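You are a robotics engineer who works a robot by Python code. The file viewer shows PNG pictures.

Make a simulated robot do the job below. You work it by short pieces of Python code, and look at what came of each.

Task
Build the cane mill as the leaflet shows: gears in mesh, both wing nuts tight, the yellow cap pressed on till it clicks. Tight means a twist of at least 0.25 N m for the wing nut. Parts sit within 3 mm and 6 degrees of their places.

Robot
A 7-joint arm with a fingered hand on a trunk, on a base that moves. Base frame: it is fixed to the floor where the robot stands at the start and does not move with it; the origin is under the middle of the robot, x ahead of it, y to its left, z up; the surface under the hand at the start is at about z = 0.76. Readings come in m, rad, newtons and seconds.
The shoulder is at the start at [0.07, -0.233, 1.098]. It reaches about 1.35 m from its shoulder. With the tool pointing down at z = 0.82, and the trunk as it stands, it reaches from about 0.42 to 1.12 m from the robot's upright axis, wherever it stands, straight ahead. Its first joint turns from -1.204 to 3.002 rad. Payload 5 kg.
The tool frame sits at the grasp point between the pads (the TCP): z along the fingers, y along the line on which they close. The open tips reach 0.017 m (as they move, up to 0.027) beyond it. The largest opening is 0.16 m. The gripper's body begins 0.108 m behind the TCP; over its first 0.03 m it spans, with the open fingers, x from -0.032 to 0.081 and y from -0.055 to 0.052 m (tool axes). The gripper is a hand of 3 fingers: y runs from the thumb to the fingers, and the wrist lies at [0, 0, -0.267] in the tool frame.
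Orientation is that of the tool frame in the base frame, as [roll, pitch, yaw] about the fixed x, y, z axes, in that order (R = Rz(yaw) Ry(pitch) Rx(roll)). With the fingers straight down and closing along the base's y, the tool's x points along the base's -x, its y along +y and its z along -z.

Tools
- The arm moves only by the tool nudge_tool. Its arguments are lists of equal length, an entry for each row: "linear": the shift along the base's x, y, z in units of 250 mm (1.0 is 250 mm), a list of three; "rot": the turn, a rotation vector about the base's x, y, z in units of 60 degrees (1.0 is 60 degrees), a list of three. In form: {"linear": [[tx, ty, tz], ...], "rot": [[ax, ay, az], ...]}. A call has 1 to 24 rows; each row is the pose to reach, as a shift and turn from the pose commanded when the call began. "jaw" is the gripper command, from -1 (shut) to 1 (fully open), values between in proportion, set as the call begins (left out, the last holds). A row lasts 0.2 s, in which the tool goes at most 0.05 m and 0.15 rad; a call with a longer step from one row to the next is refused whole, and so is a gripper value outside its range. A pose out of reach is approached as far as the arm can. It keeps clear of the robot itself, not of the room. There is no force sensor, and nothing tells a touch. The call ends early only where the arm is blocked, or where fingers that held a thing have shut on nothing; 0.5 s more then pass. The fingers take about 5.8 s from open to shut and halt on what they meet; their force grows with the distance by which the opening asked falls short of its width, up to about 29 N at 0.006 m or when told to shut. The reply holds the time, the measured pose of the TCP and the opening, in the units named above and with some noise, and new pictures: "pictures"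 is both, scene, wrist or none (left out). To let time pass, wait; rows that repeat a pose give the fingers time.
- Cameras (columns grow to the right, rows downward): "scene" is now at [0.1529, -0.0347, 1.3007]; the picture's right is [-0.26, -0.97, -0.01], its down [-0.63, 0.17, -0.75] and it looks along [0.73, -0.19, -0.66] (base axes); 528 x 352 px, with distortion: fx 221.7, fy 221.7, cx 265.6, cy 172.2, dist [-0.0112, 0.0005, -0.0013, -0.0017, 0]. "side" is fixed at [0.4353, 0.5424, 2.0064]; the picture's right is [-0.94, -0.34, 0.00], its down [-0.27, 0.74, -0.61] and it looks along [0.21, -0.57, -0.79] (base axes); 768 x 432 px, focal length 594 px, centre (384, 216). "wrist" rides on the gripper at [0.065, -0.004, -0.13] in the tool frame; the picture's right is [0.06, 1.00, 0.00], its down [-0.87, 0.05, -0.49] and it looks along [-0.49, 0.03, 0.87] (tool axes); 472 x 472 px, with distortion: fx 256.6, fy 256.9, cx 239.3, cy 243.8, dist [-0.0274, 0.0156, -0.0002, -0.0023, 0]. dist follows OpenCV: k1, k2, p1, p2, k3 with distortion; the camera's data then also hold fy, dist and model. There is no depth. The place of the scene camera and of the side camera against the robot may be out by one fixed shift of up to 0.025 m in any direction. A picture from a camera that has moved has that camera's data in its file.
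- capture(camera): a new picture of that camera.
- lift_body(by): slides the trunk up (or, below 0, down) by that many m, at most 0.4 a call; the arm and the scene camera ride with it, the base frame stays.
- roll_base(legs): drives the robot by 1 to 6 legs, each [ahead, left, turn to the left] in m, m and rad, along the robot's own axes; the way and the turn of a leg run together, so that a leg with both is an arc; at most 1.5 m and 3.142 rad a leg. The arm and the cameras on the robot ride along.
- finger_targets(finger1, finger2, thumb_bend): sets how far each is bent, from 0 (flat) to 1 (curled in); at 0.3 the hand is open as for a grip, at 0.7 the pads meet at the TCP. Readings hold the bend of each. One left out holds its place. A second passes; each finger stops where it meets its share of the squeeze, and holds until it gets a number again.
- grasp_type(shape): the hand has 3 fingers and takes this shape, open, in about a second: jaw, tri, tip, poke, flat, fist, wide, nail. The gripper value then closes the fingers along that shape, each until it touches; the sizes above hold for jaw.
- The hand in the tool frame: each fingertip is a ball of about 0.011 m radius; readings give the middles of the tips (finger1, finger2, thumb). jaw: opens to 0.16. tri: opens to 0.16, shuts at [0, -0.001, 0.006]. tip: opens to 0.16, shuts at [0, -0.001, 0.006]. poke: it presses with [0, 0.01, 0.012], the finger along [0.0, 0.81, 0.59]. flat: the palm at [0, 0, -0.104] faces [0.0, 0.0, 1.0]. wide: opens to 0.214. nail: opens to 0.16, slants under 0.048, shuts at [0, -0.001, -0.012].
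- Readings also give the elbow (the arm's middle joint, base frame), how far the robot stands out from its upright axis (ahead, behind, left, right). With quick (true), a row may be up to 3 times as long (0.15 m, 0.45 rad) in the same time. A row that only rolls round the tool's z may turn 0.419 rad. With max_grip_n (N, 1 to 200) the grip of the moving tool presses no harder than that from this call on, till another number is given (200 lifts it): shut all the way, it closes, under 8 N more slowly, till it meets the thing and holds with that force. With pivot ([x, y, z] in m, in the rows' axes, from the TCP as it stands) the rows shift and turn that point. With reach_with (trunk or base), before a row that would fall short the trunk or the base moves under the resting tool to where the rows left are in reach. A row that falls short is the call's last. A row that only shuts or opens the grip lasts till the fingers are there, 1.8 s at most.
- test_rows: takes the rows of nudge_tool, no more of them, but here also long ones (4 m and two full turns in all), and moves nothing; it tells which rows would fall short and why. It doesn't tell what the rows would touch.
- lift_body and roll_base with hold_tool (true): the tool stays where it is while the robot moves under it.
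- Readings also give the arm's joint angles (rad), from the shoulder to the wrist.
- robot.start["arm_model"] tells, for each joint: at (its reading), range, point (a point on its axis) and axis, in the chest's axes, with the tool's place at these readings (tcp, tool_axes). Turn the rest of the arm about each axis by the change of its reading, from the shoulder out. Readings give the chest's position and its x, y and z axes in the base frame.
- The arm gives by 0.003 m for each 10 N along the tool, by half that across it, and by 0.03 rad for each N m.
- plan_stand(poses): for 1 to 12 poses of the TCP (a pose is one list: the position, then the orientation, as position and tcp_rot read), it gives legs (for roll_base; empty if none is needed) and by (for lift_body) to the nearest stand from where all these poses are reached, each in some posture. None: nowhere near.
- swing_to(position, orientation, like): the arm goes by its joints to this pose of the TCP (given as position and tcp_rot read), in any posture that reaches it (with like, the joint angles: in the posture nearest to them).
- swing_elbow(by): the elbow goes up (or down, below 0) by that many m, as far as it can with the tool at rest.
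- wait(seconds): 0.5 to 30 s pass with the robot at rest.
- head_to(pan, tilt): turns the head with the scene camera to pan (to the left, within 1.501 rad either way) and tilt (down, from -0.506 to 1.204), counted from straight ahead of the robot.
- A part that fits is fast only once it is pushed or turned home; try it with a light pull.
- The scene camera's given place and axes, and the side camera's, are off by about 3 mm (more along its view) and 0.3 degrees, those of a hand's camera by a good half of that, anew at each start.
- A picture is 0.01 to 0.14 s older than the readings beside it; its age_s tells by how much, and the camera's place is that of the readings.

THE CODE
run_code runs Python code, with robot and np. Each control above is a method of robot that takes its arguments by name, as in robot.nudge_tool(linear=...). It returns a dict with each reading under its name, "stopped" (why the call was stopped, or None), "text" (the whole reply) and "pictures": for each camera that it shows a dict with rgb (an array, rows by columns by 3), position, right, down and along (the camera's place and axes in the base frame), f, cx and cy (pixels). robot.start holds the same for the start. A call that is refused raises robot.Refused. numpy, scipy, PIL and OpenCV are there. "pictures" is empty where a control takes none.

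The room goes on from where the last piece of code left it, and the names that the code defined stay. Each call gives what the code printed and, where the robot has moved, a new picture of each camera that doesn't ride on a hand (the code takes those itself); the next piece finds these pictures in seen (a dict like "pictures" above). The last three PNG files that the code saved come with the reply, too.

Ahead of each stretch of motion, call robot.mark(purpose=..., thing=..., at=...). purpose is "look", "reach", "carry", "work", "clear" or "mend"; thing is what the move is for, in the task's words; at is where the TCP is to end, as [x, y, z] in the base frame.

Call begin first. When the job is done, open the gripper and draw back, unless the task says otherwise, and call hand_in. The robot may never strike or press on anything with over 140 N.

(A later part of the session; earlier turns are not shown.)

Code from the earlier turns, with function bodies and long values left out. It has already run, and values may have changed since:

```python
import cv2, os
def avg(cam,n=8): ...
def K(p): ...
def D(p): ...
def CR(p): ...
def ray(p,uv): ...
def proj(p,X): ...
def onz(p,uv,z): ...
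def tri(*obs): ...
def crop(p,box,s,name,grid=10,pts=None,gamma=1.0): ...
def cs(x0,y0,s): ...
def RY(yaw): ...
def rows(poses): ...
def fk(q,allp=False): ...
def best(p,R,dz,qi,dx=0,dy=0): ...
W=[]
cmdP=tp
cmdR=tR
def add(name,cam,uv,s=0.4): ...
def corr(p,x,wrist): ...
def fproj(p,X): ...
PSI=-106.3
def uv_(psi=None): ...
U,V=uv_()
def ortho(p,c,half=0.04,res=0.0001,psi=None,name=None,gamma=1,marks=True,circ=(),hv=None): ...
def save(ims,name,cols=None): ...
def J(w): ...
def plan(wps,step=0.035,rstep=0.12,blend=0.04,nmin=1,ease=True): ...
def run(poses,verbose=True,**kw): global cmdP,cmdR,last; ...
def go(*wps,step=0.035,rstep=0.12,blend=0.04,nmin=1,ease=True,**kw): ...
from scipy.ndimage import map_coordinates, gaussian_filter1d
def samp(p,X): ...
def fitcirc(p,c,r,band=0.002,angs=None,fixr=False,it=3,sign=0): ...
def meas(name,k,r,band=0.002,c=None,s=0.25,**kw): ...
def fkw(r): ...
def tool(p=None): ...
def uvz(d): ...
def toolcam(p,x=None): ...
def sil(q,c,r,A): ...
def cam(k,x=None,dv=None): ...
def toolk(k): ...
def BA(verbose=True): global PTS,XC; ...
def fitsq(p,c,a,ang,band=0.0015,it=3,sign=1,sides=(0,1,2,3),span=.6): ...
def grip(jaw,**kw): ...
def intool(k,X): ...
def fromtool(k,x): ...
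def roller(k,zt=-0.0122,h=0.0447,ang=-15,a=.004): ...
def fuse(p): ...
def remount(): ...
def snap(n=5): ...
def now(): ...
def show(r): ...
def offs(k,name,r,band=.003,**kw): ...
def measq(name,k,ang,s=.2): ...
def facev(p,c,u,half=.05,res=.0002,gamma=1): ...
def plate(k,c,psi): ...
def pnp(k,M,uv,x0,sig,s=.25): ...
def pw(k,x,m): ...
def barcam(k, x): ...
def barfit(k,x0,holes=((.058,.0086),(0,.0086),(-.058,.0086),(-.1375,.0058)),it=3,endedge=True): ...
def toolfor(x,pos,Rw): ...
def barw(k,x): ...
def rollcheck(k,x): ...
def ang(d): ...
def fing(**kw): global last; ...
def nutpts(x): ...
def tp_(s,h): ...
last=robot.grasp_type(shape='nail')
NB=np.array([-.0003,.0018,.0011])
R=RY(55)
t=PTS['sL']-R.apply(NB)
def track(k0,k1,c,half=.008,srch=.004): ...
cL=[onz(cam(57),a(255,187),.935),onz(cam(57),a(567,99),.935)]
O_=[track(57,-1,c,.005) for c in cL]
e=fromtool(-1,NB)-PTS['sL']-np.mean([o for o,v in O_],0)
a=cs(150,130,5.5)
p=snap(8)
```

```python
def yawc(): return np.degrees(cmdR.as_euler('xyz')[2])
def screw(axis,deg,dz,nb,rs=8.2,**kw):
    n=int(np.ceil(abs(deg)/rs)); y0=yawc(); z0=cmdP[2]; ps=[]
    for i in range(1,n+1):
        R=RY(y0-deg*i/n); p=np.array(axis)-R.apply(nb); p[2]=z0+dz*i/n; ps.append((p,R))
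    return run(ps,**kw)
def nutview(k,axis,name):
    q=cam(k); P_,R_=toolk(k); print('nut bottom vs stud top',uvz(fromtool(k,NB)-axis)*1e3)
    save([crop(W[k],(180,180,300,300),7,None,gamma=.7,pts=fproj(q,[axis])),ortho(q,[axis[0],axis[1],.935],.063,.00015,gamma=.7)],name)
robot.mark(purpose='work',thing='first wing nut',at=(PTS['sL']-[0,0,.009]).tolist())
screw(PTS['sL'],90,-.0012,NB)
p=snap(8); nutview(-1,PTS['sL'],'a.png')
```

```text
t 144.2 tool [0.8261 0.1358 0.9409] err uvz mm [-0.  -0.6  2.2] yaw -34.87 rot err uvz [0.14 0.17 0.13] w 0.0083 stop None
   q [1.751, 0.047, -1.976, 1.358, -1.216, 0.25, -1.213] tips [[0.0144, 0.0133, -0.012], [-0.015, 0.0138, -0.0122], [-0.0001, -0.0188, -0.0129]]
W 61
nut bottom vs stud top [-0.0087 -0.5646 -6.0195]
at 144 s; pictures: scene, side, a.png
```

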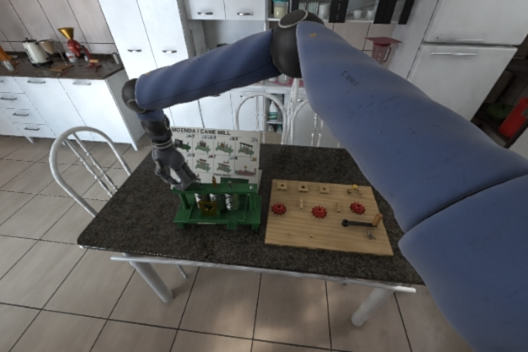

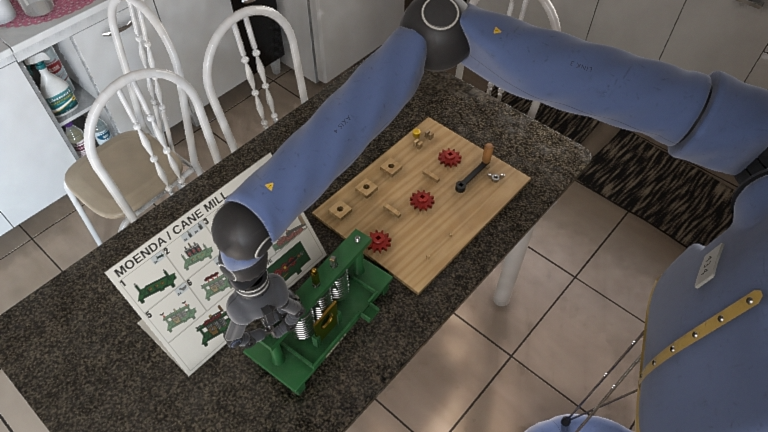

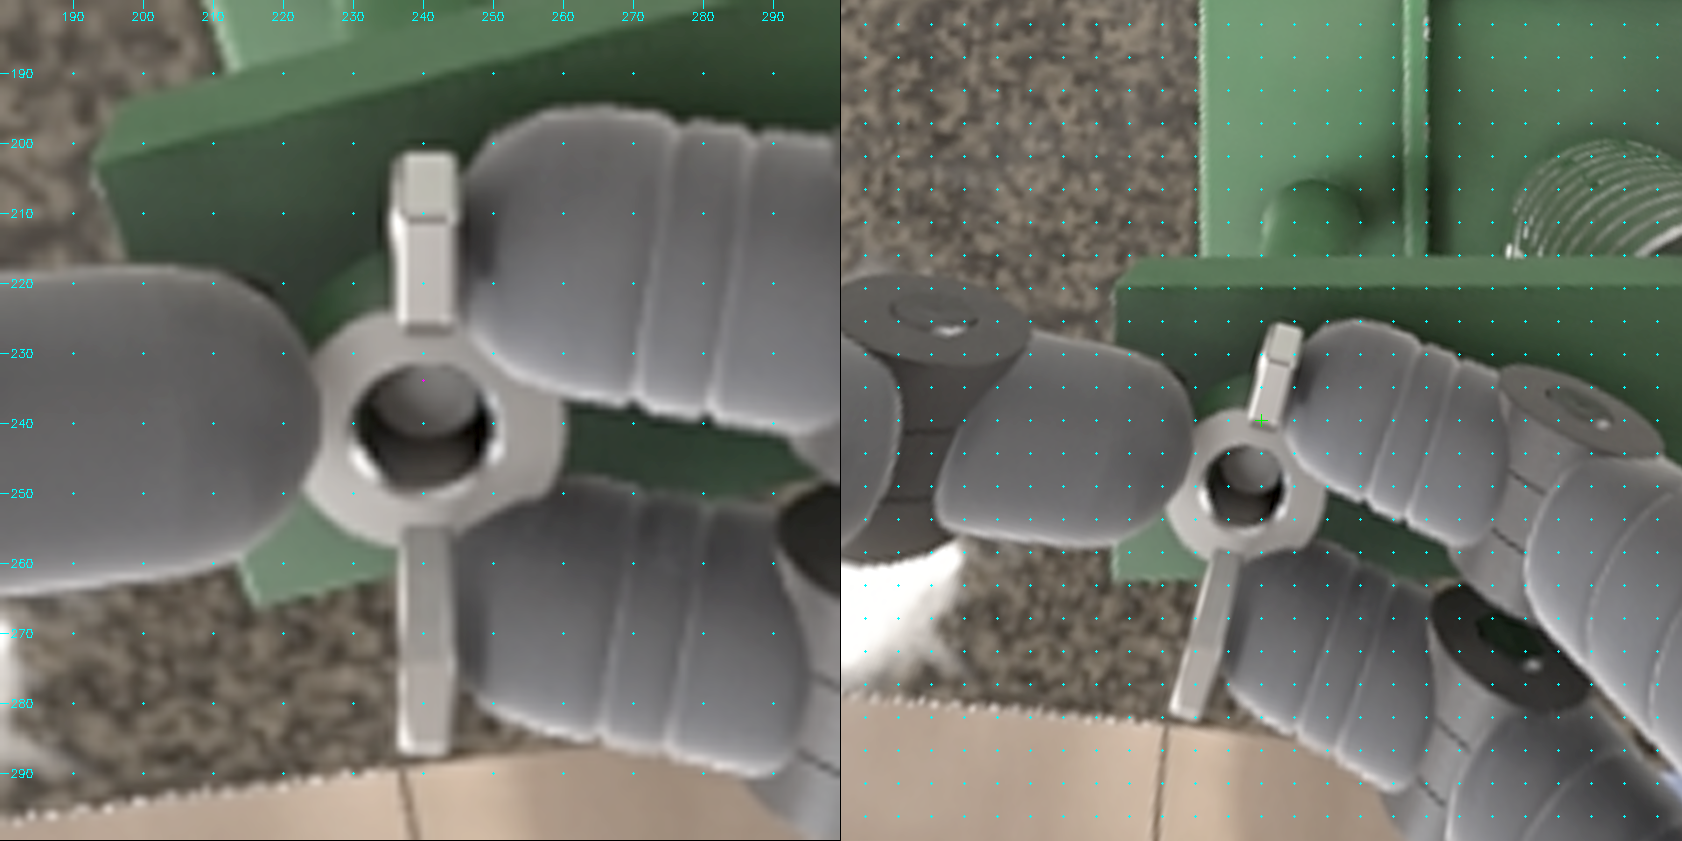

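```python
screw(PTS['sL'],115,-.0006,NB,max_grip_n=16)
p=snap(8); nutview(-1,PTS['sL'],'a.png')
```

```text
t 147.6 tool [0.8262 0.1319 0.9399] err uvz mm [0.6 0.4 1.7] yaw -149.92 rot err uvz [-0.09  0.2   0.08] w 0.0082 stop None
   q [1.74, 0.059, -1.955, 1.361, -1.232, 0.237, 0.785] tips [[0.0144, 0.0133, -0.012], [-0.015, 0.0138, -0.0122], [-0.0004, -0.0164, -0.0139]]
W 62
nut bottom vs stud top [ 0.5672  0.406  -7.0483]
at 148 s; pictures: scene, side, a.png
```

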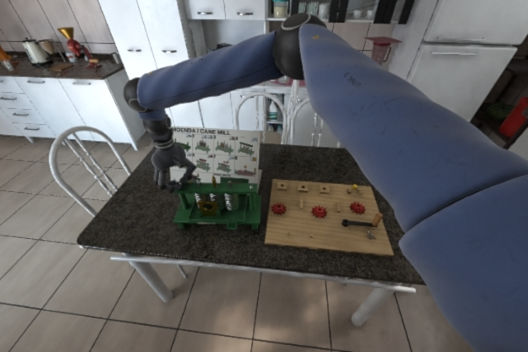

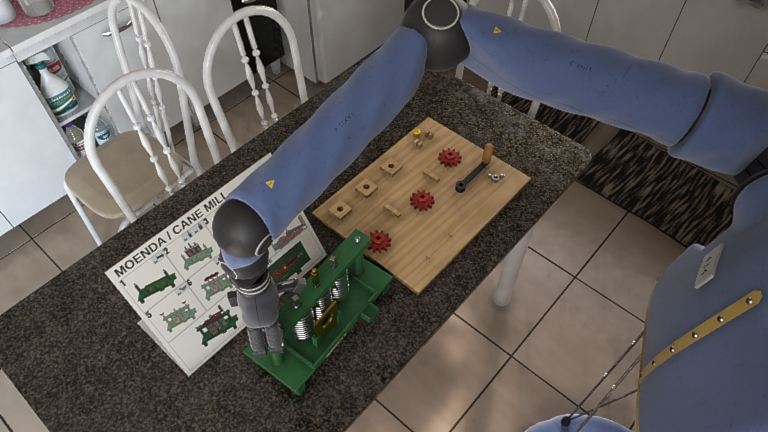

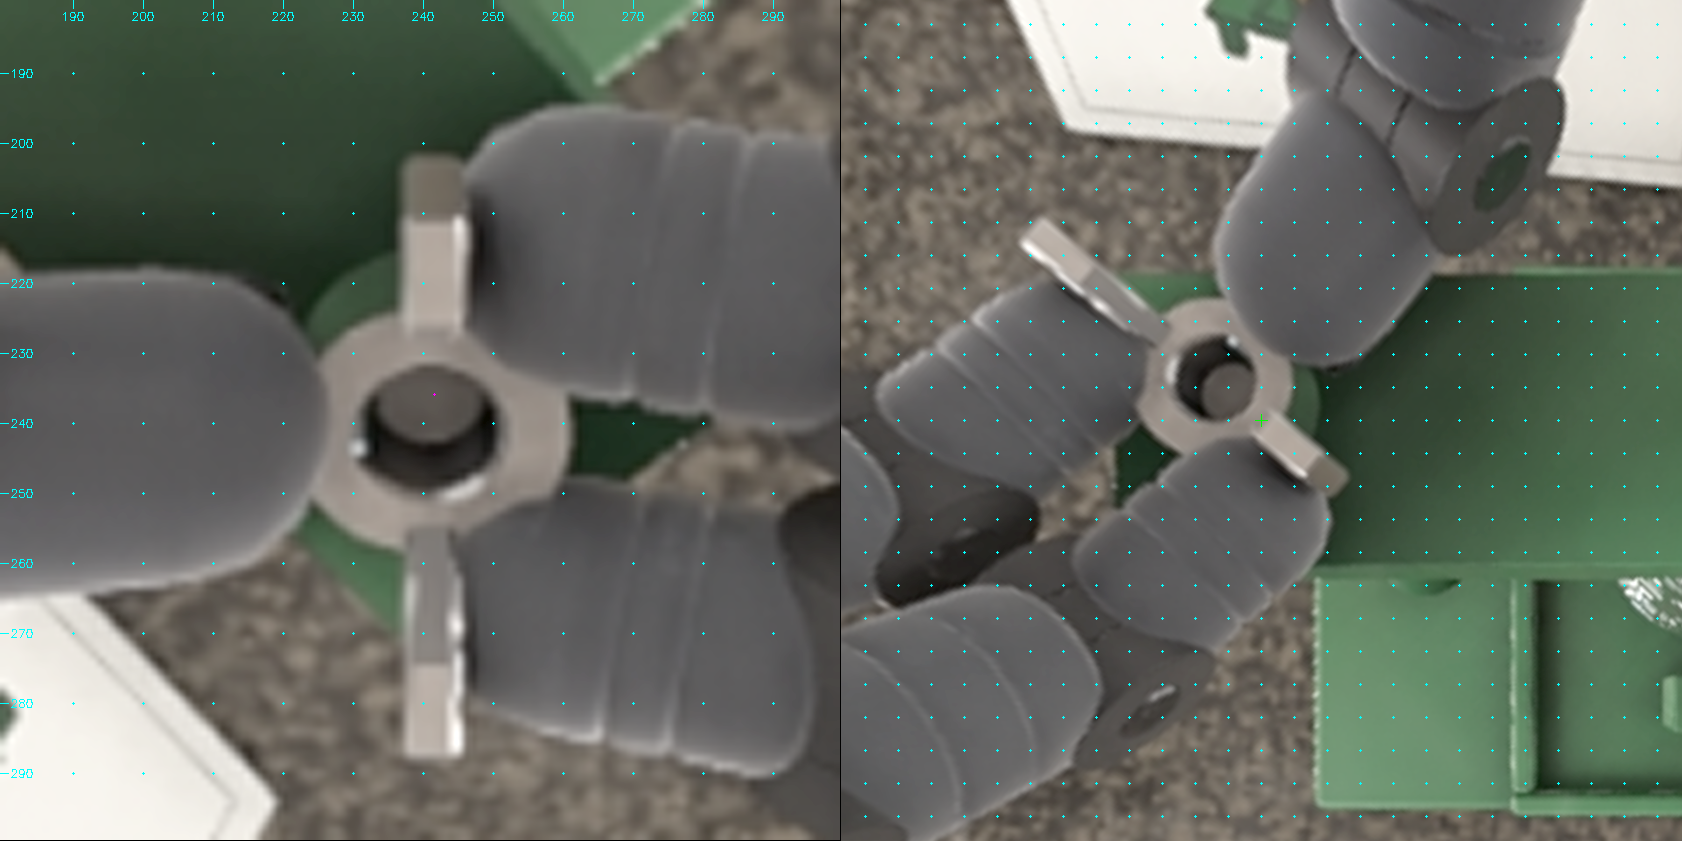

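```python
screw(PTS['sL'],115,-.0007,NB)
p=snap(8); nutview(-1,PTS['sL'],'a.png')
```

```text
t 150.9 tool [0.8224 0.1342 0.9401] err uvz mm [ 0.6 -1.   2.6] yaw 94.99 rot err uvz [-0.04  0.18 -0.01] w 0.0085 stop None
   q [1.703, 0.066, -1.894, 1.351, -1.288, 0.192, 2.775] tips [[0.0148, 0.0119, -0.0124], [-0.0144, 0.0138, -0.0133], [-0.0004, -0.0164, -0.0139]]
W 63
nut bottom vs stud top [ 0.6016 -1.0353 -6.858 ]
at 151 s; pictures: scene, side, a.png
```

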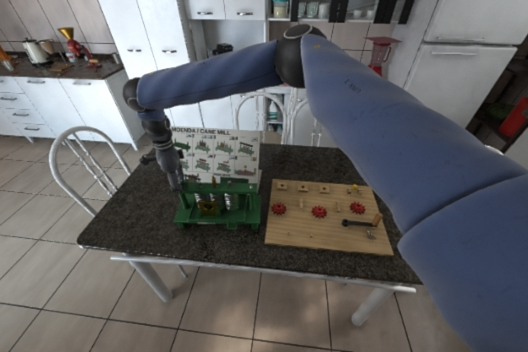

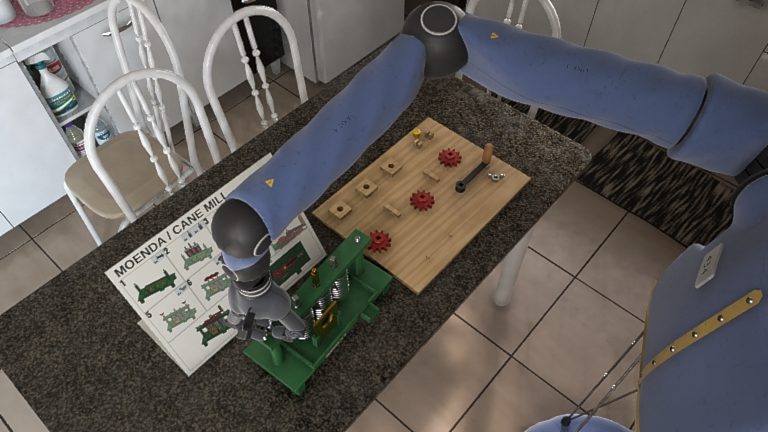

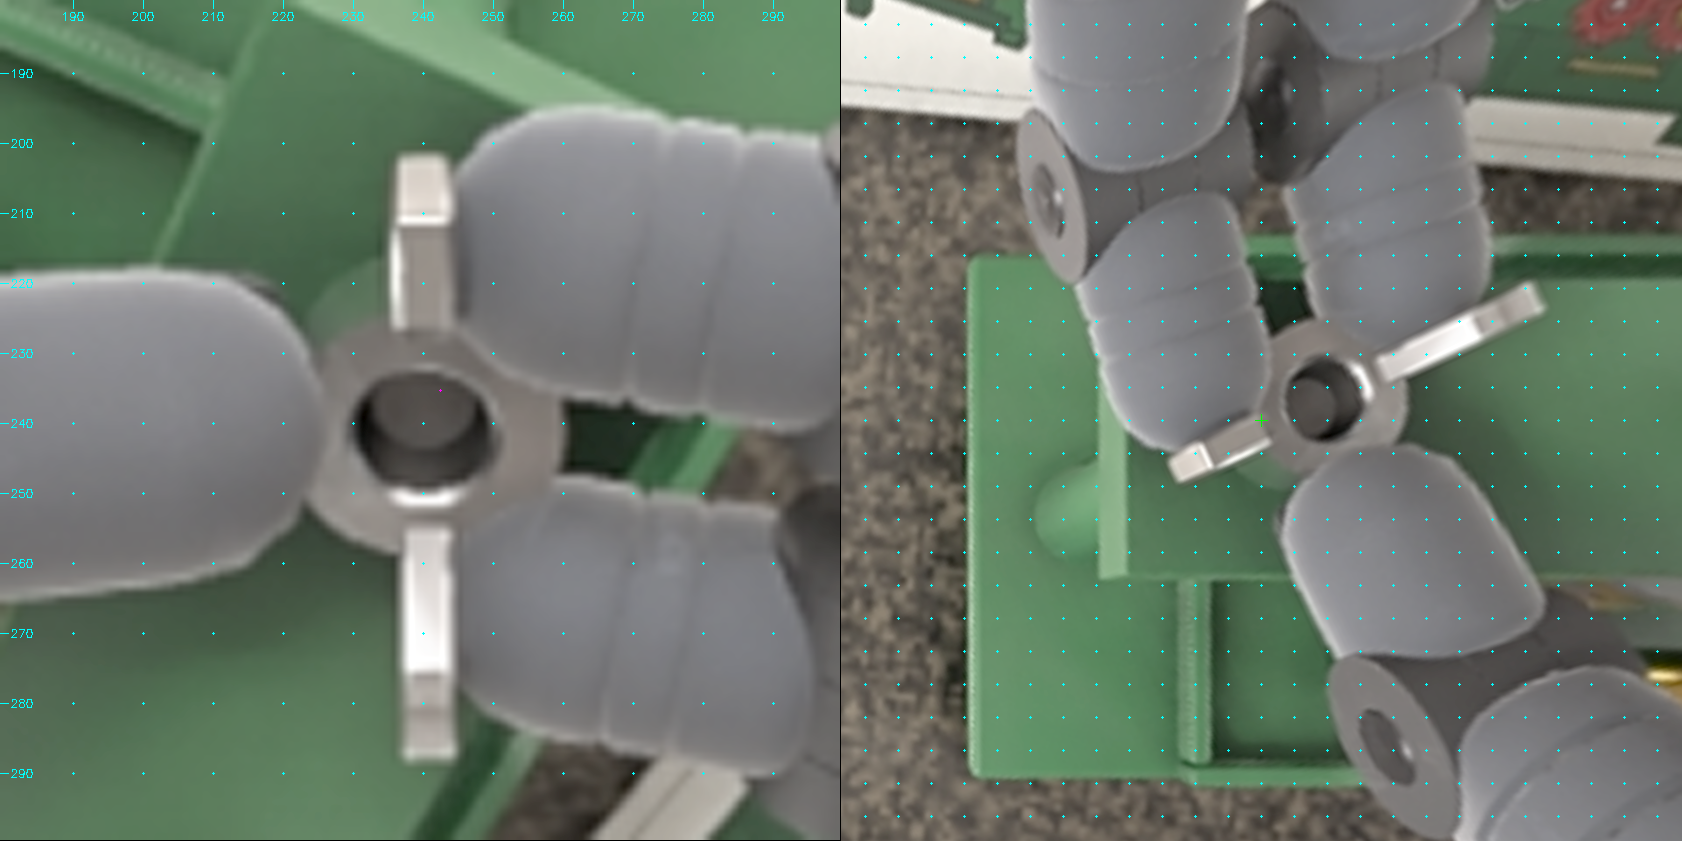

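```python
def flatcam(k,z=0):
    return barcam(k,np.array([0,0,z,0,0,0.]))
def nutdepth(k,z=-.0115,c0=(0,0),plot=True):
    q=flatcam(k,z); c=np.array(c0[0]*U-c0[1]*V)
    c,r,e,n=fitcirc(q,c,.0052,.0015,angs=range(-60,61,4),fixr=True,sign=1)
    return q,c
ims=[]
for k in (59,60,61,62,63):
    q=flatcam(k,-.0115); c=-.001*U-.0018*V
    ims.append(ortho(q,c,.012,.00004,psi=PSI-90,gamma=.5))
    t=np.linspace(-.013,.013,261); I=np.mean([samp(q,c+t[:,None]*U+d*V).sum(1) for d in (-.0005,0,.0005)],0); G=np.gradient(gaussian_filter1d(I,1))
    print(k,[(round(t[i]*1e3,1),round(G[i]*100,1)) for i in range(1,260) if abs(G[i])>.012 and abs(G[i])>=abs(G[i-1]) and abs(G[i])>abs(G[i+1])].__repr__().replace('np.float64',''))
save(ims,'a.png',3)
```

```text
59 [((-7.3), (-3.6)), ((-5.1), (12.1)), ((-4.1), (-18.3)), ((7.1), (5.3)), ((10.6), (4.6))]
60 [((-7.4), (-4.8)), ((-5.5), (11.7)), ((-4.2), (-16.4)), ((-2.2), (-1.4)), ((0.6), (1.9)), ((6.4), (3.9)), ((9.9), (6.1))]
61 [((-8.0), (8.0)), ((-5.9), (-3.9)), ((-4.8), (-9.1)), ((0.0), (3.4)), ((2.0), (1.8)), ((3.0), (1.6)), ((6.0), (7.1)), ((8.3), (-7.0)), ((9.4), (12.4)), ((10.3), (-1.3))]
62 [((-12.7), (-3.7)), ((-8.1), (4.1)), ((-5.1), (-6.6)), ((-0.5), (6.9)), ((5.2), (-1.2)), ((6.0), (13.2)), ((6.8), (-2.3)), ((9.1), (4.6))]
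63 [((-11.2), (-2.2)), ((-8.4), (-8.7)), ((-6.2), (23.3)), ((-5.3), (-26.2)), ((-1.1), (3.5)), ((5.4), (12.9)), ((6.1), (-6.9)), ((8.9), (4.6))]
at 151 s; pictures: a.png
```

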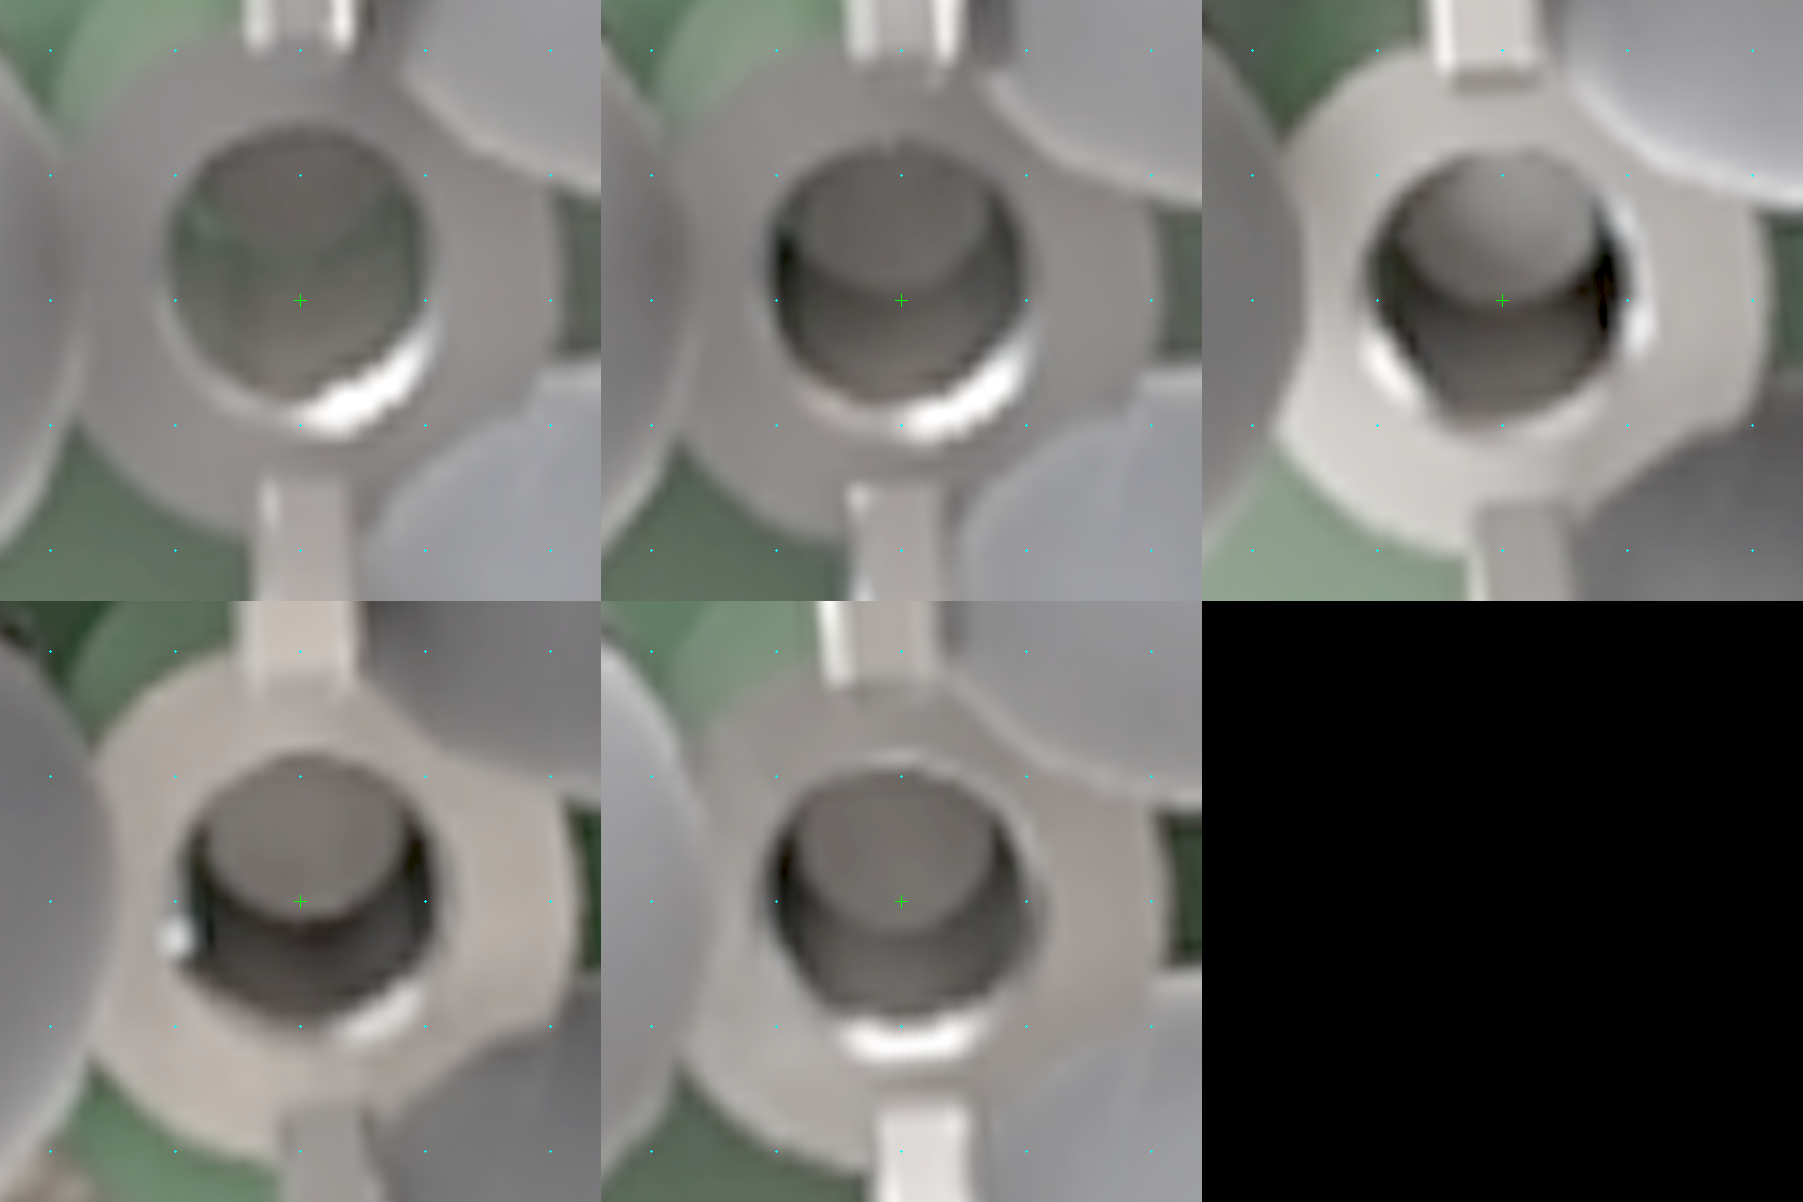

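```python
def rewind(axis,deg,z,nb,w=0.03):
    grip(J(w),verbose=False)
    y0=yawc(); R1=RY(y0+deg); p1=np.array(axis)-R1.apply(nb); p1[2]=z; up=(cmdP+p1)/2; up[2]=z+.029
    n=int(np.ceil(deg/23.5)); ps=plan([(up,None)],step=.015)+[(up,RY(y0+deg*i/n)) for i in range(1,n+1)]
    print(robot.test_rows(**rows(ps))['text'].split('\n')[0])
    run(ps)
    return p1,R1
print([l for l in last['text'].split('\n') if 'allow' in l])
NB=np.array([-.0008,.0018,.0005])
p1,R1=rewind(PTS['sL'],328,.939,NB)
p=snap(8); nutview(-1,PTS['sL'],'a.png')
ortho(cam(-1),PTS['sL']+[0,0,.016],.035,.0001,name='b.png');
```

```text
["joints allow a turn about the tool's z of: [0.175, -6.109]"]
would fall short: row 12, 13, 14, 15, 16, 17, 18 (row 12: joint 5, 7 at its end (1 is at the shoulder); short by 0.001 m and 2.688 rad; another posture of the arm reaches the last pose; with reach_with the robot looks for a place from which the rows are in reach)
t 156.4 tool [0.8247 0.1354 0.9676] err uvz mm [-0.5  0.8 -0.4] yaw 63.01 rot err uvz [-0.2  -0.05  0.01] w 0.0285 stop None
   q [2.103, -0.18, -2.559, 1.475, -0.508, 0.606, -2.517] tips [[0.0149, 0.0261, -0.0116], [-0.0143, 0.0265, -0.0118], [0.0002, -0.0273, -0.0129]]
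W 64
nut bottom vs stud top [ 0.2519  0.7301 21.2517]
at 156 s; pictures: scene, side, a.png, b.png
```

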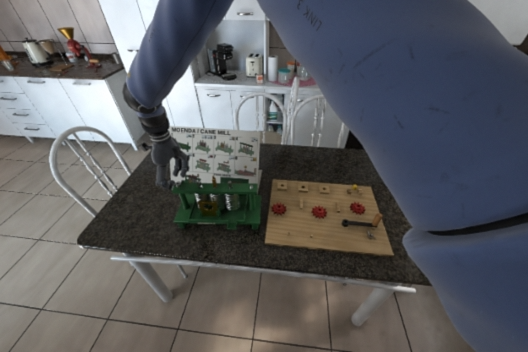

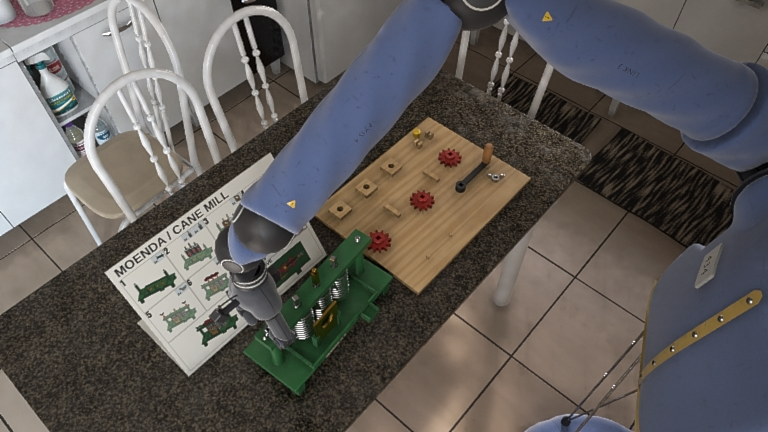

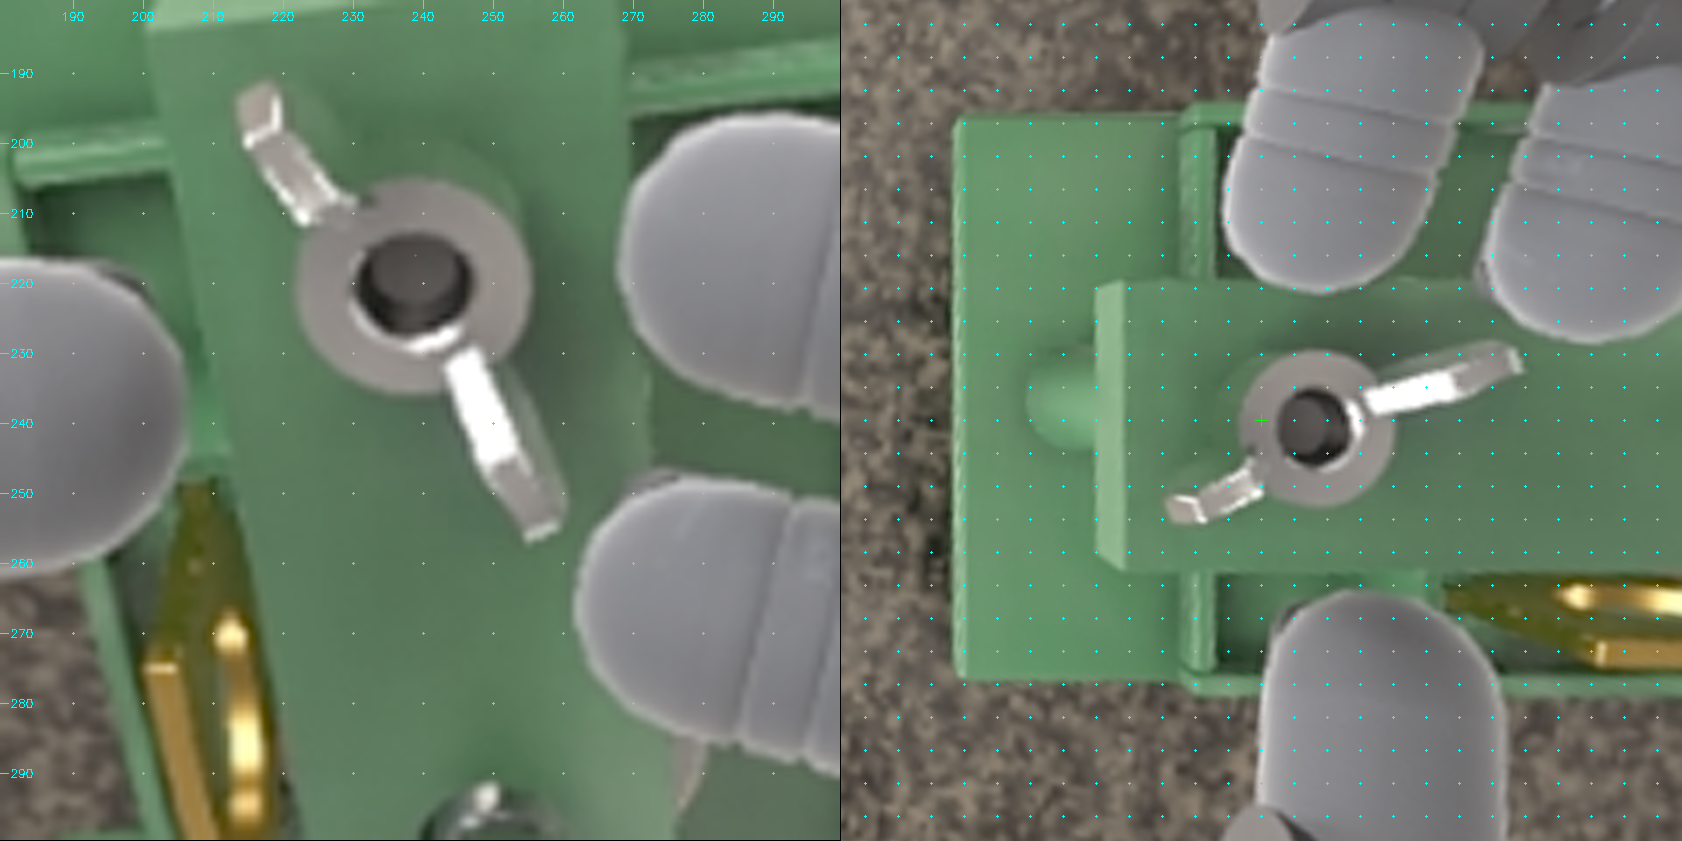

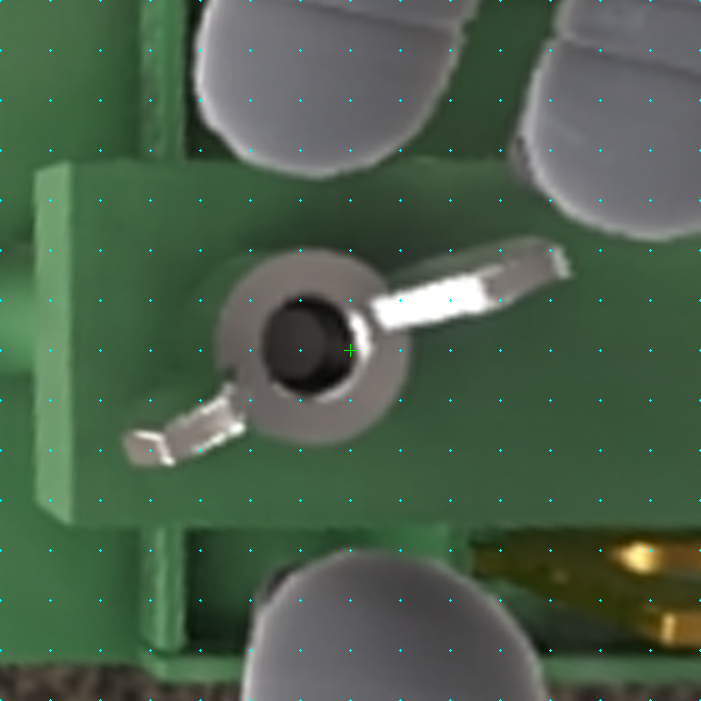

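```python
import inspect
print(cmdP, yawc(), p1, NB)
```

```text
[0.8238 0.1351 0.968 ] 62.999999999999986 [0.8241 0.1358 0.939 ] [-0.0008  0.0018  0.0005]
at 156 s; pictures: none, as the robot has not moved
```

```python
snap(5); k=len(W)-1
nutview(k,PTS['sL'],'a.png')
print(last['text'][:1500])
print(robot.start['arm_model'])
```

```text
W 65
nut bottom vs stud top [ 0.2519  0.7301 21.2517]
t: 156.4
position: [0.8243, 0.1363, 0.9672]
tcp_rot: [-3.139, 0.001, 1.1]
grip_width: 0.0285
shape: nail
bend: [0.67, 0.67, 0.52]
fingertips: [[0.0149, 0.0261, -0.0116], [-0.0143, 0.0265, -0.0118], [0.0002, -0.0273, -0.0129]]
joint angles: [2.103, -0.18, -2.559, 1.475, -0.508, 0.606, -2.517]
elbow: [0.5584, -0.1106, 1.599]
joints allow a turn about the tool's z of: [5.934, -0.349]
trunk travel left (down, up): [-0.738, 0.202]
robot x, y, heading: [-0.0007, 0.0023, -0.002]
stands out: [0.915, 0.28, 0.28, 0.315]
chest position: [0.0072, -0.0012, 1.3479]
chest axes: [[1.0, 0.0, -0.005], [0.0, 1.0, 0.0009], [0.005, -0.0009, 1.0]]
head pan, tilt: [-0.262, 0.714]
{'at': [-0.06196, 2.18917, -0.01798, 1.58912, -1.46276, 0.60964, 0.06754], 'range': [[-1.15192, 2.96706], [-0.40143, 2.56563], [-2.56563, 2.56563], [0.03491, 2.51327], [-1.46608, 1.46608], [-2.00713, 2.00713], [-3.00197, 3.00197]], 'point': [[0.0674, -0.1385, 0.0016], [0.0674, -0.2264, 0.0021], [0.0732, -0.3631, 0.1005], [0.1243, -0.6824, 0.3271], [0.549, -0.7113, 0.3132], [0.5529, -0.766, 0.2366], [0.5531, -0.7667, 0.1816]], 'axis': [[0.0, -1.0, 0.0062], [-0.9982, 0.0004, 0.0595], [0.0345, -0.8112, 0.5837], [0.0664, 0.5847, 0.8086], [0.0527, -0.8113, 0.5823], [0.9977, 0.067, 0.003], [0.0038, -0.0117, -0.9999]], 'slides': [False, False, False, False, False, False, False], 'tcp': [0.5539, -0.7691, -0.0301], 'tool_axes': [[-1.0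, 0.0006, -0.0038], [0.0006, 0.9999, -0.0117], [0.0038, -0.0117, -0.9999]]}
at 156 s; pictures: a.png
```

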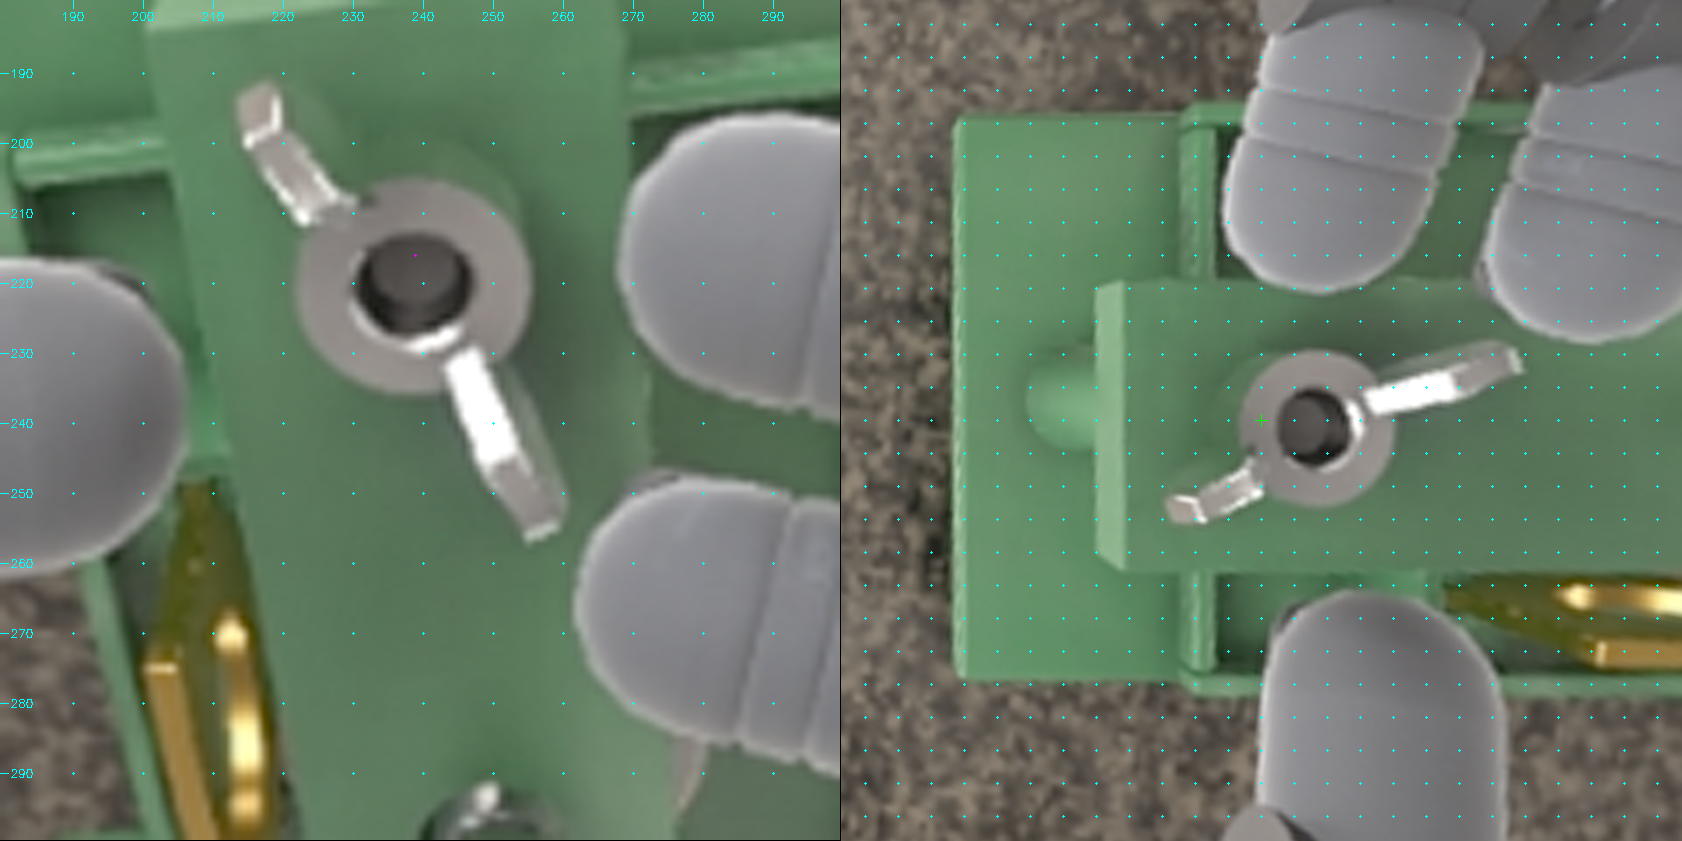

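```python
R1=RY(81); p1=np.array(PTS['sL'])-R1.apply(NB); p1[2]=0.939
robot.mark(purpose='work',thing='first wing nut',at=p1.tolist())
mid=p1.copy(); mid[2]=0.962
go((mid,R1),(p1,None),step=0.015,rstep=0.14,blend=0.008)
snap(4); nutview(len(W)-1,PTS['sL'],'a.png')
```

```text
t 157.9 tool [0.8239 0.135  0.9376] err uvz mm [ 0.3  0.3 -1.4] yaw 81.00 rot err uvz [-0.36  0.18  0.  ] w 0.0285 stop None
   q [2.03, -0.14, -2.491, 1.459, -0.614, 0.545, -2.899] tips [[0.0149, 0.0261, -0.0116], [-0.0143, 0.0265, -0.0118], [0.0002, -0.0273, -0.0129]]
W 66
nut bottom vs stud top [ 0.3343  0.3183 -8.7418]
at 158 s; pictures: scene, side, a.png
```

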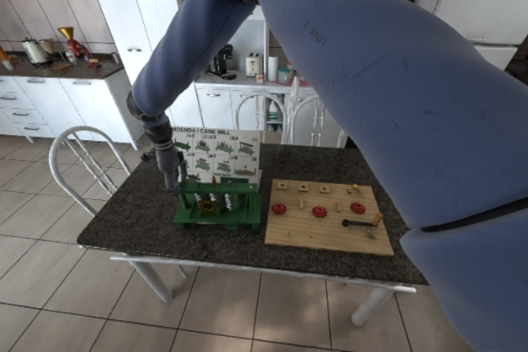

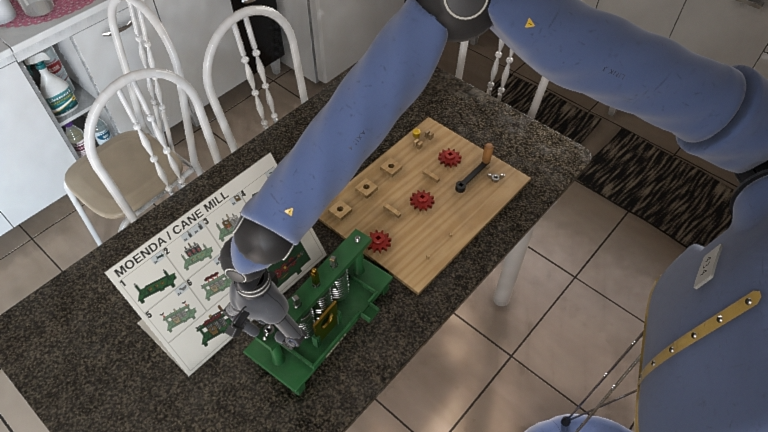

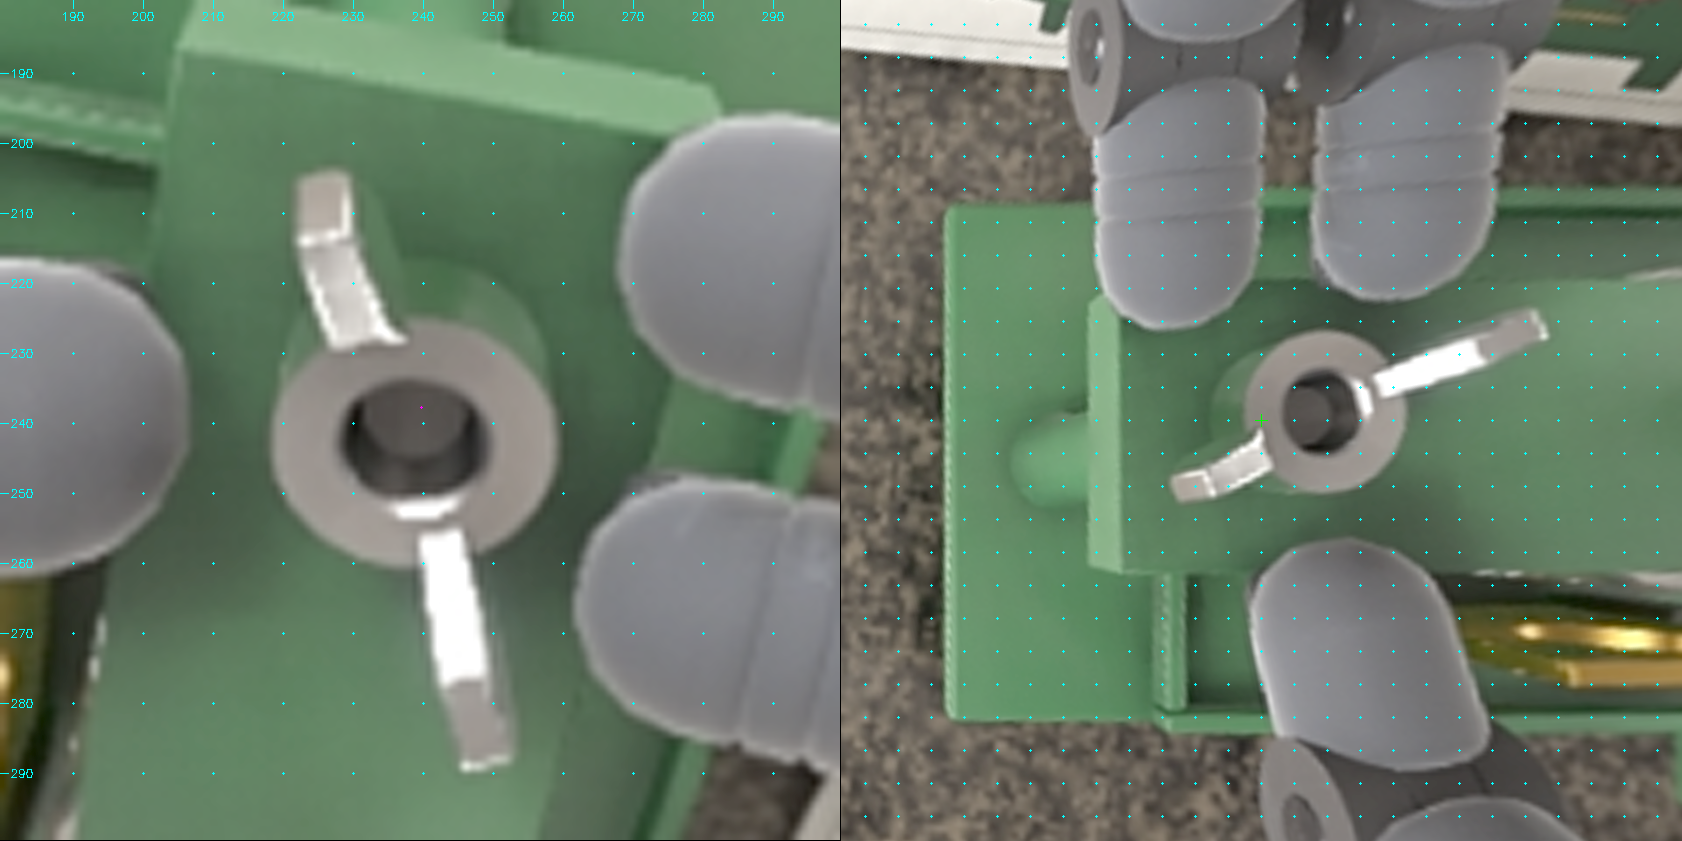

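```python
def lag():
    P_,R_=now(); return np.degrees((R_*cmdR.inv()).as_rotvec())[2],uvz(P_-cmdP)*1e3
def screwloop(axis,steps,nb,pitch=0.0015,zmin=0.9380,thr=0.3):
    ims=[]; t0=None
    for d in steps:
        room=np.degrees(last['joints allow a turn about the tool\'s z of'][0]) if "joints allow a turn about the tool's z of" in last else 999
        d=min(d,room-1)
        if d<5: print('no room'); break
        dz=max(-pitch*d/360,zmin-cmdP[2])
        screw(axis,d,dz,nb,verbose=False)
        l,e=lag(); tp=np.array(last['fingertips'])[:,1]*1e3
        print('t',last['t'],'yaw %.0f'%yawc(),'lag %.2f'%l,'err',e.round(1),'tips',tp,'q7',last['joint angles'][6],last['stopped'])
        ims.append(crop(last['pictures']['wrist'],(180,180,300,300),4,None,gamma=.7))
        if t0 is None: t0=tp
        if l>thr or np.abs(tp-t0).max()>1.5 or last['stopped']: print('RESISTANCE'); break
    return ims
grip(-1,max_grip_n=16)
ims=screwloop(PTS['sL'],[65,57,49,49,41,41,41],NB)
save(ims,'a.png',4)
```

```text
t 159.8 tool [0.8241 0.1352 0.9377] err uvz mm [ 0.1  0.4 -1.3] yaw 81.08 rot err uvz [-0.27  0.18  0.08] w 0.0106 stop None
   q [2.03, -0.14, -2.491, 1.459, -0.614, 0.545, -2.901] tips [[0.0145, 0.0131, -0.0115], [-0.0148, 0.017, -0.0117], [0.0001, -0.0181, -0.0134]]
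t 161.9 yaw 16 lag 0.03 err [-0.6 -0.8 -0.5] tips [ 10.6  16.5 -17.3] q7 -1.993 None
t 163.9 yaw -41 lag -0.20 err [ 0.1  1.4 -0.5] tips [ 10.4  14.5 -16.6] q7 -1.094 None
RESISTANCE
at 164 s; pictures: scene, side, a.png
```

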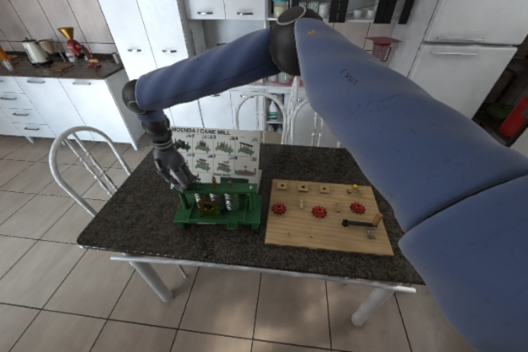

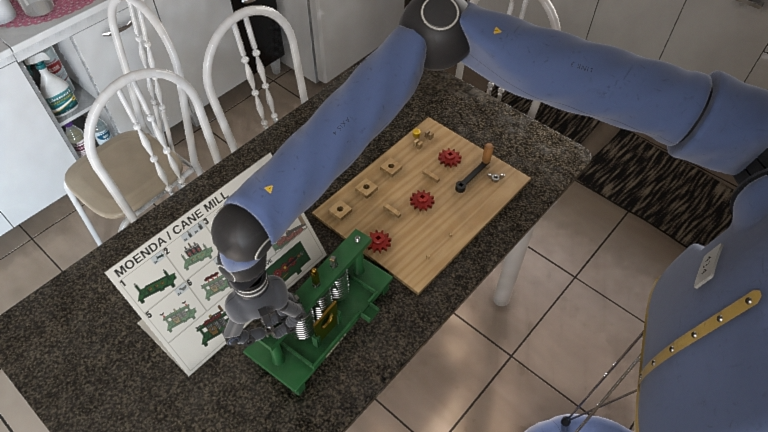

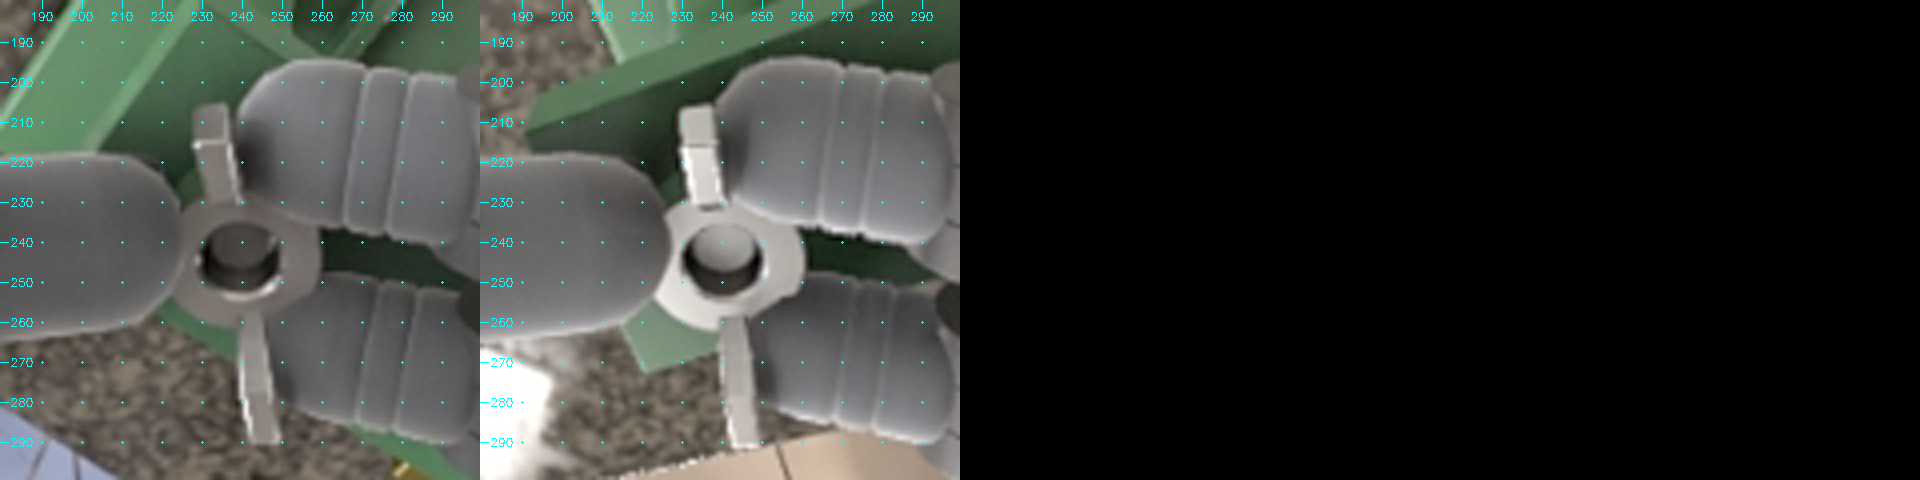

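```python
print(last['joint angles'],last['elbow'],[k for k in last.keys()])
def screwloop(axis,steps,nb,pitch=0.0015,zmin=0.9380,thr=0.35):
    ims=[]; t0=np.array(last['fingertips'])[:,1]*1e3
    for d in steps:
        room=np.degrees(2.9-last['joint angles'][6])
        d=min(d,room)
        if d<5: print('no room'); break
        dz=max(-pitch*d/360,zmin-cmdP[2])
        screw(axis,d,dz,nb,verbose=False)
        l,e=lag(); tp=np.array(last['fingertips'])[:,1]*1e3
        print('t',last['t'],'yaw %.0f'%yawc(),'lag %.2f'%l,'err',e.round(1),'tips',tp,'q',last['joint angles'],last['stopped'])
        ims.append(crop(last['pictures']['wrist'],(180,180,300,300),4,None,gamma=.7))
        if l>thr or (tp[1]-tp[0])-(t0[1]-t0[0])>2.5 or last['stopped']: print('RESISTANCE'); break
    return ims
ims=screwloop(PTS['sL'],[57,49,49,41,41],NB)
save(ims,'a.png',4)
```

```text
[1.761, 0.04, -2.0, 1.358, -1.196, 0.265, -1.094] [0.6254, -0.2209, 1.4383] ['stopped', 'text', 't', 'position', 'tcp_rot', 'grip_width', 'shape', 'bend', 'fingertips', 'joint angles', 'elbow', "joints allow a turn about the tool's z of", 'trunk travel left (down, up)', 'robot x, y, heading', 'stands out', 'chest position', 'chest axes', 'head pan, tilt', 'pictures']
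t 165.8 yaw -98 lag 0.04 err [ 1.4 -0.1 -0.5] tips [  9.9  14.5 -16.6] q [1.738, 0.052, -1.962, 1.351, -1.232, 0.244, -0.126] None
t 167.4 yaw -147 lag -0.16 err [ 1.4 -0.4 -0. ] tips [  9.9  14.5 -16.6] q [1.728, 0.063, -1.943, 1.36, -1.243, 0.229, 0.731] None
t 168.9 yaw 164 lag -0.06 err [ 1.5 -1.1 -0.2] tips [  9.6  14.5 -17.3] q [1.721, 0.065, -1.929, 1.361, -1.255, 0.216, 1.583] None
t 170.3 yaw 123 lag -0.10 err [-0.5 -1.6 -0.2] tips [  9.6  14.5 -17.3] q [1.728, 0.056, -1.941, 1.358, -1.25, 0.223, 2.307] None
t 171.9 yaw 89 lag -0.23 err [-1.4 -0.2 -1. ] tips [  9.6  14.5 -17.3] q [1.709, 0.059, -1.911, 1.349, -1.276, 0.204, 2.889] None
at 172 s; pictures: scene, side, a.png
```

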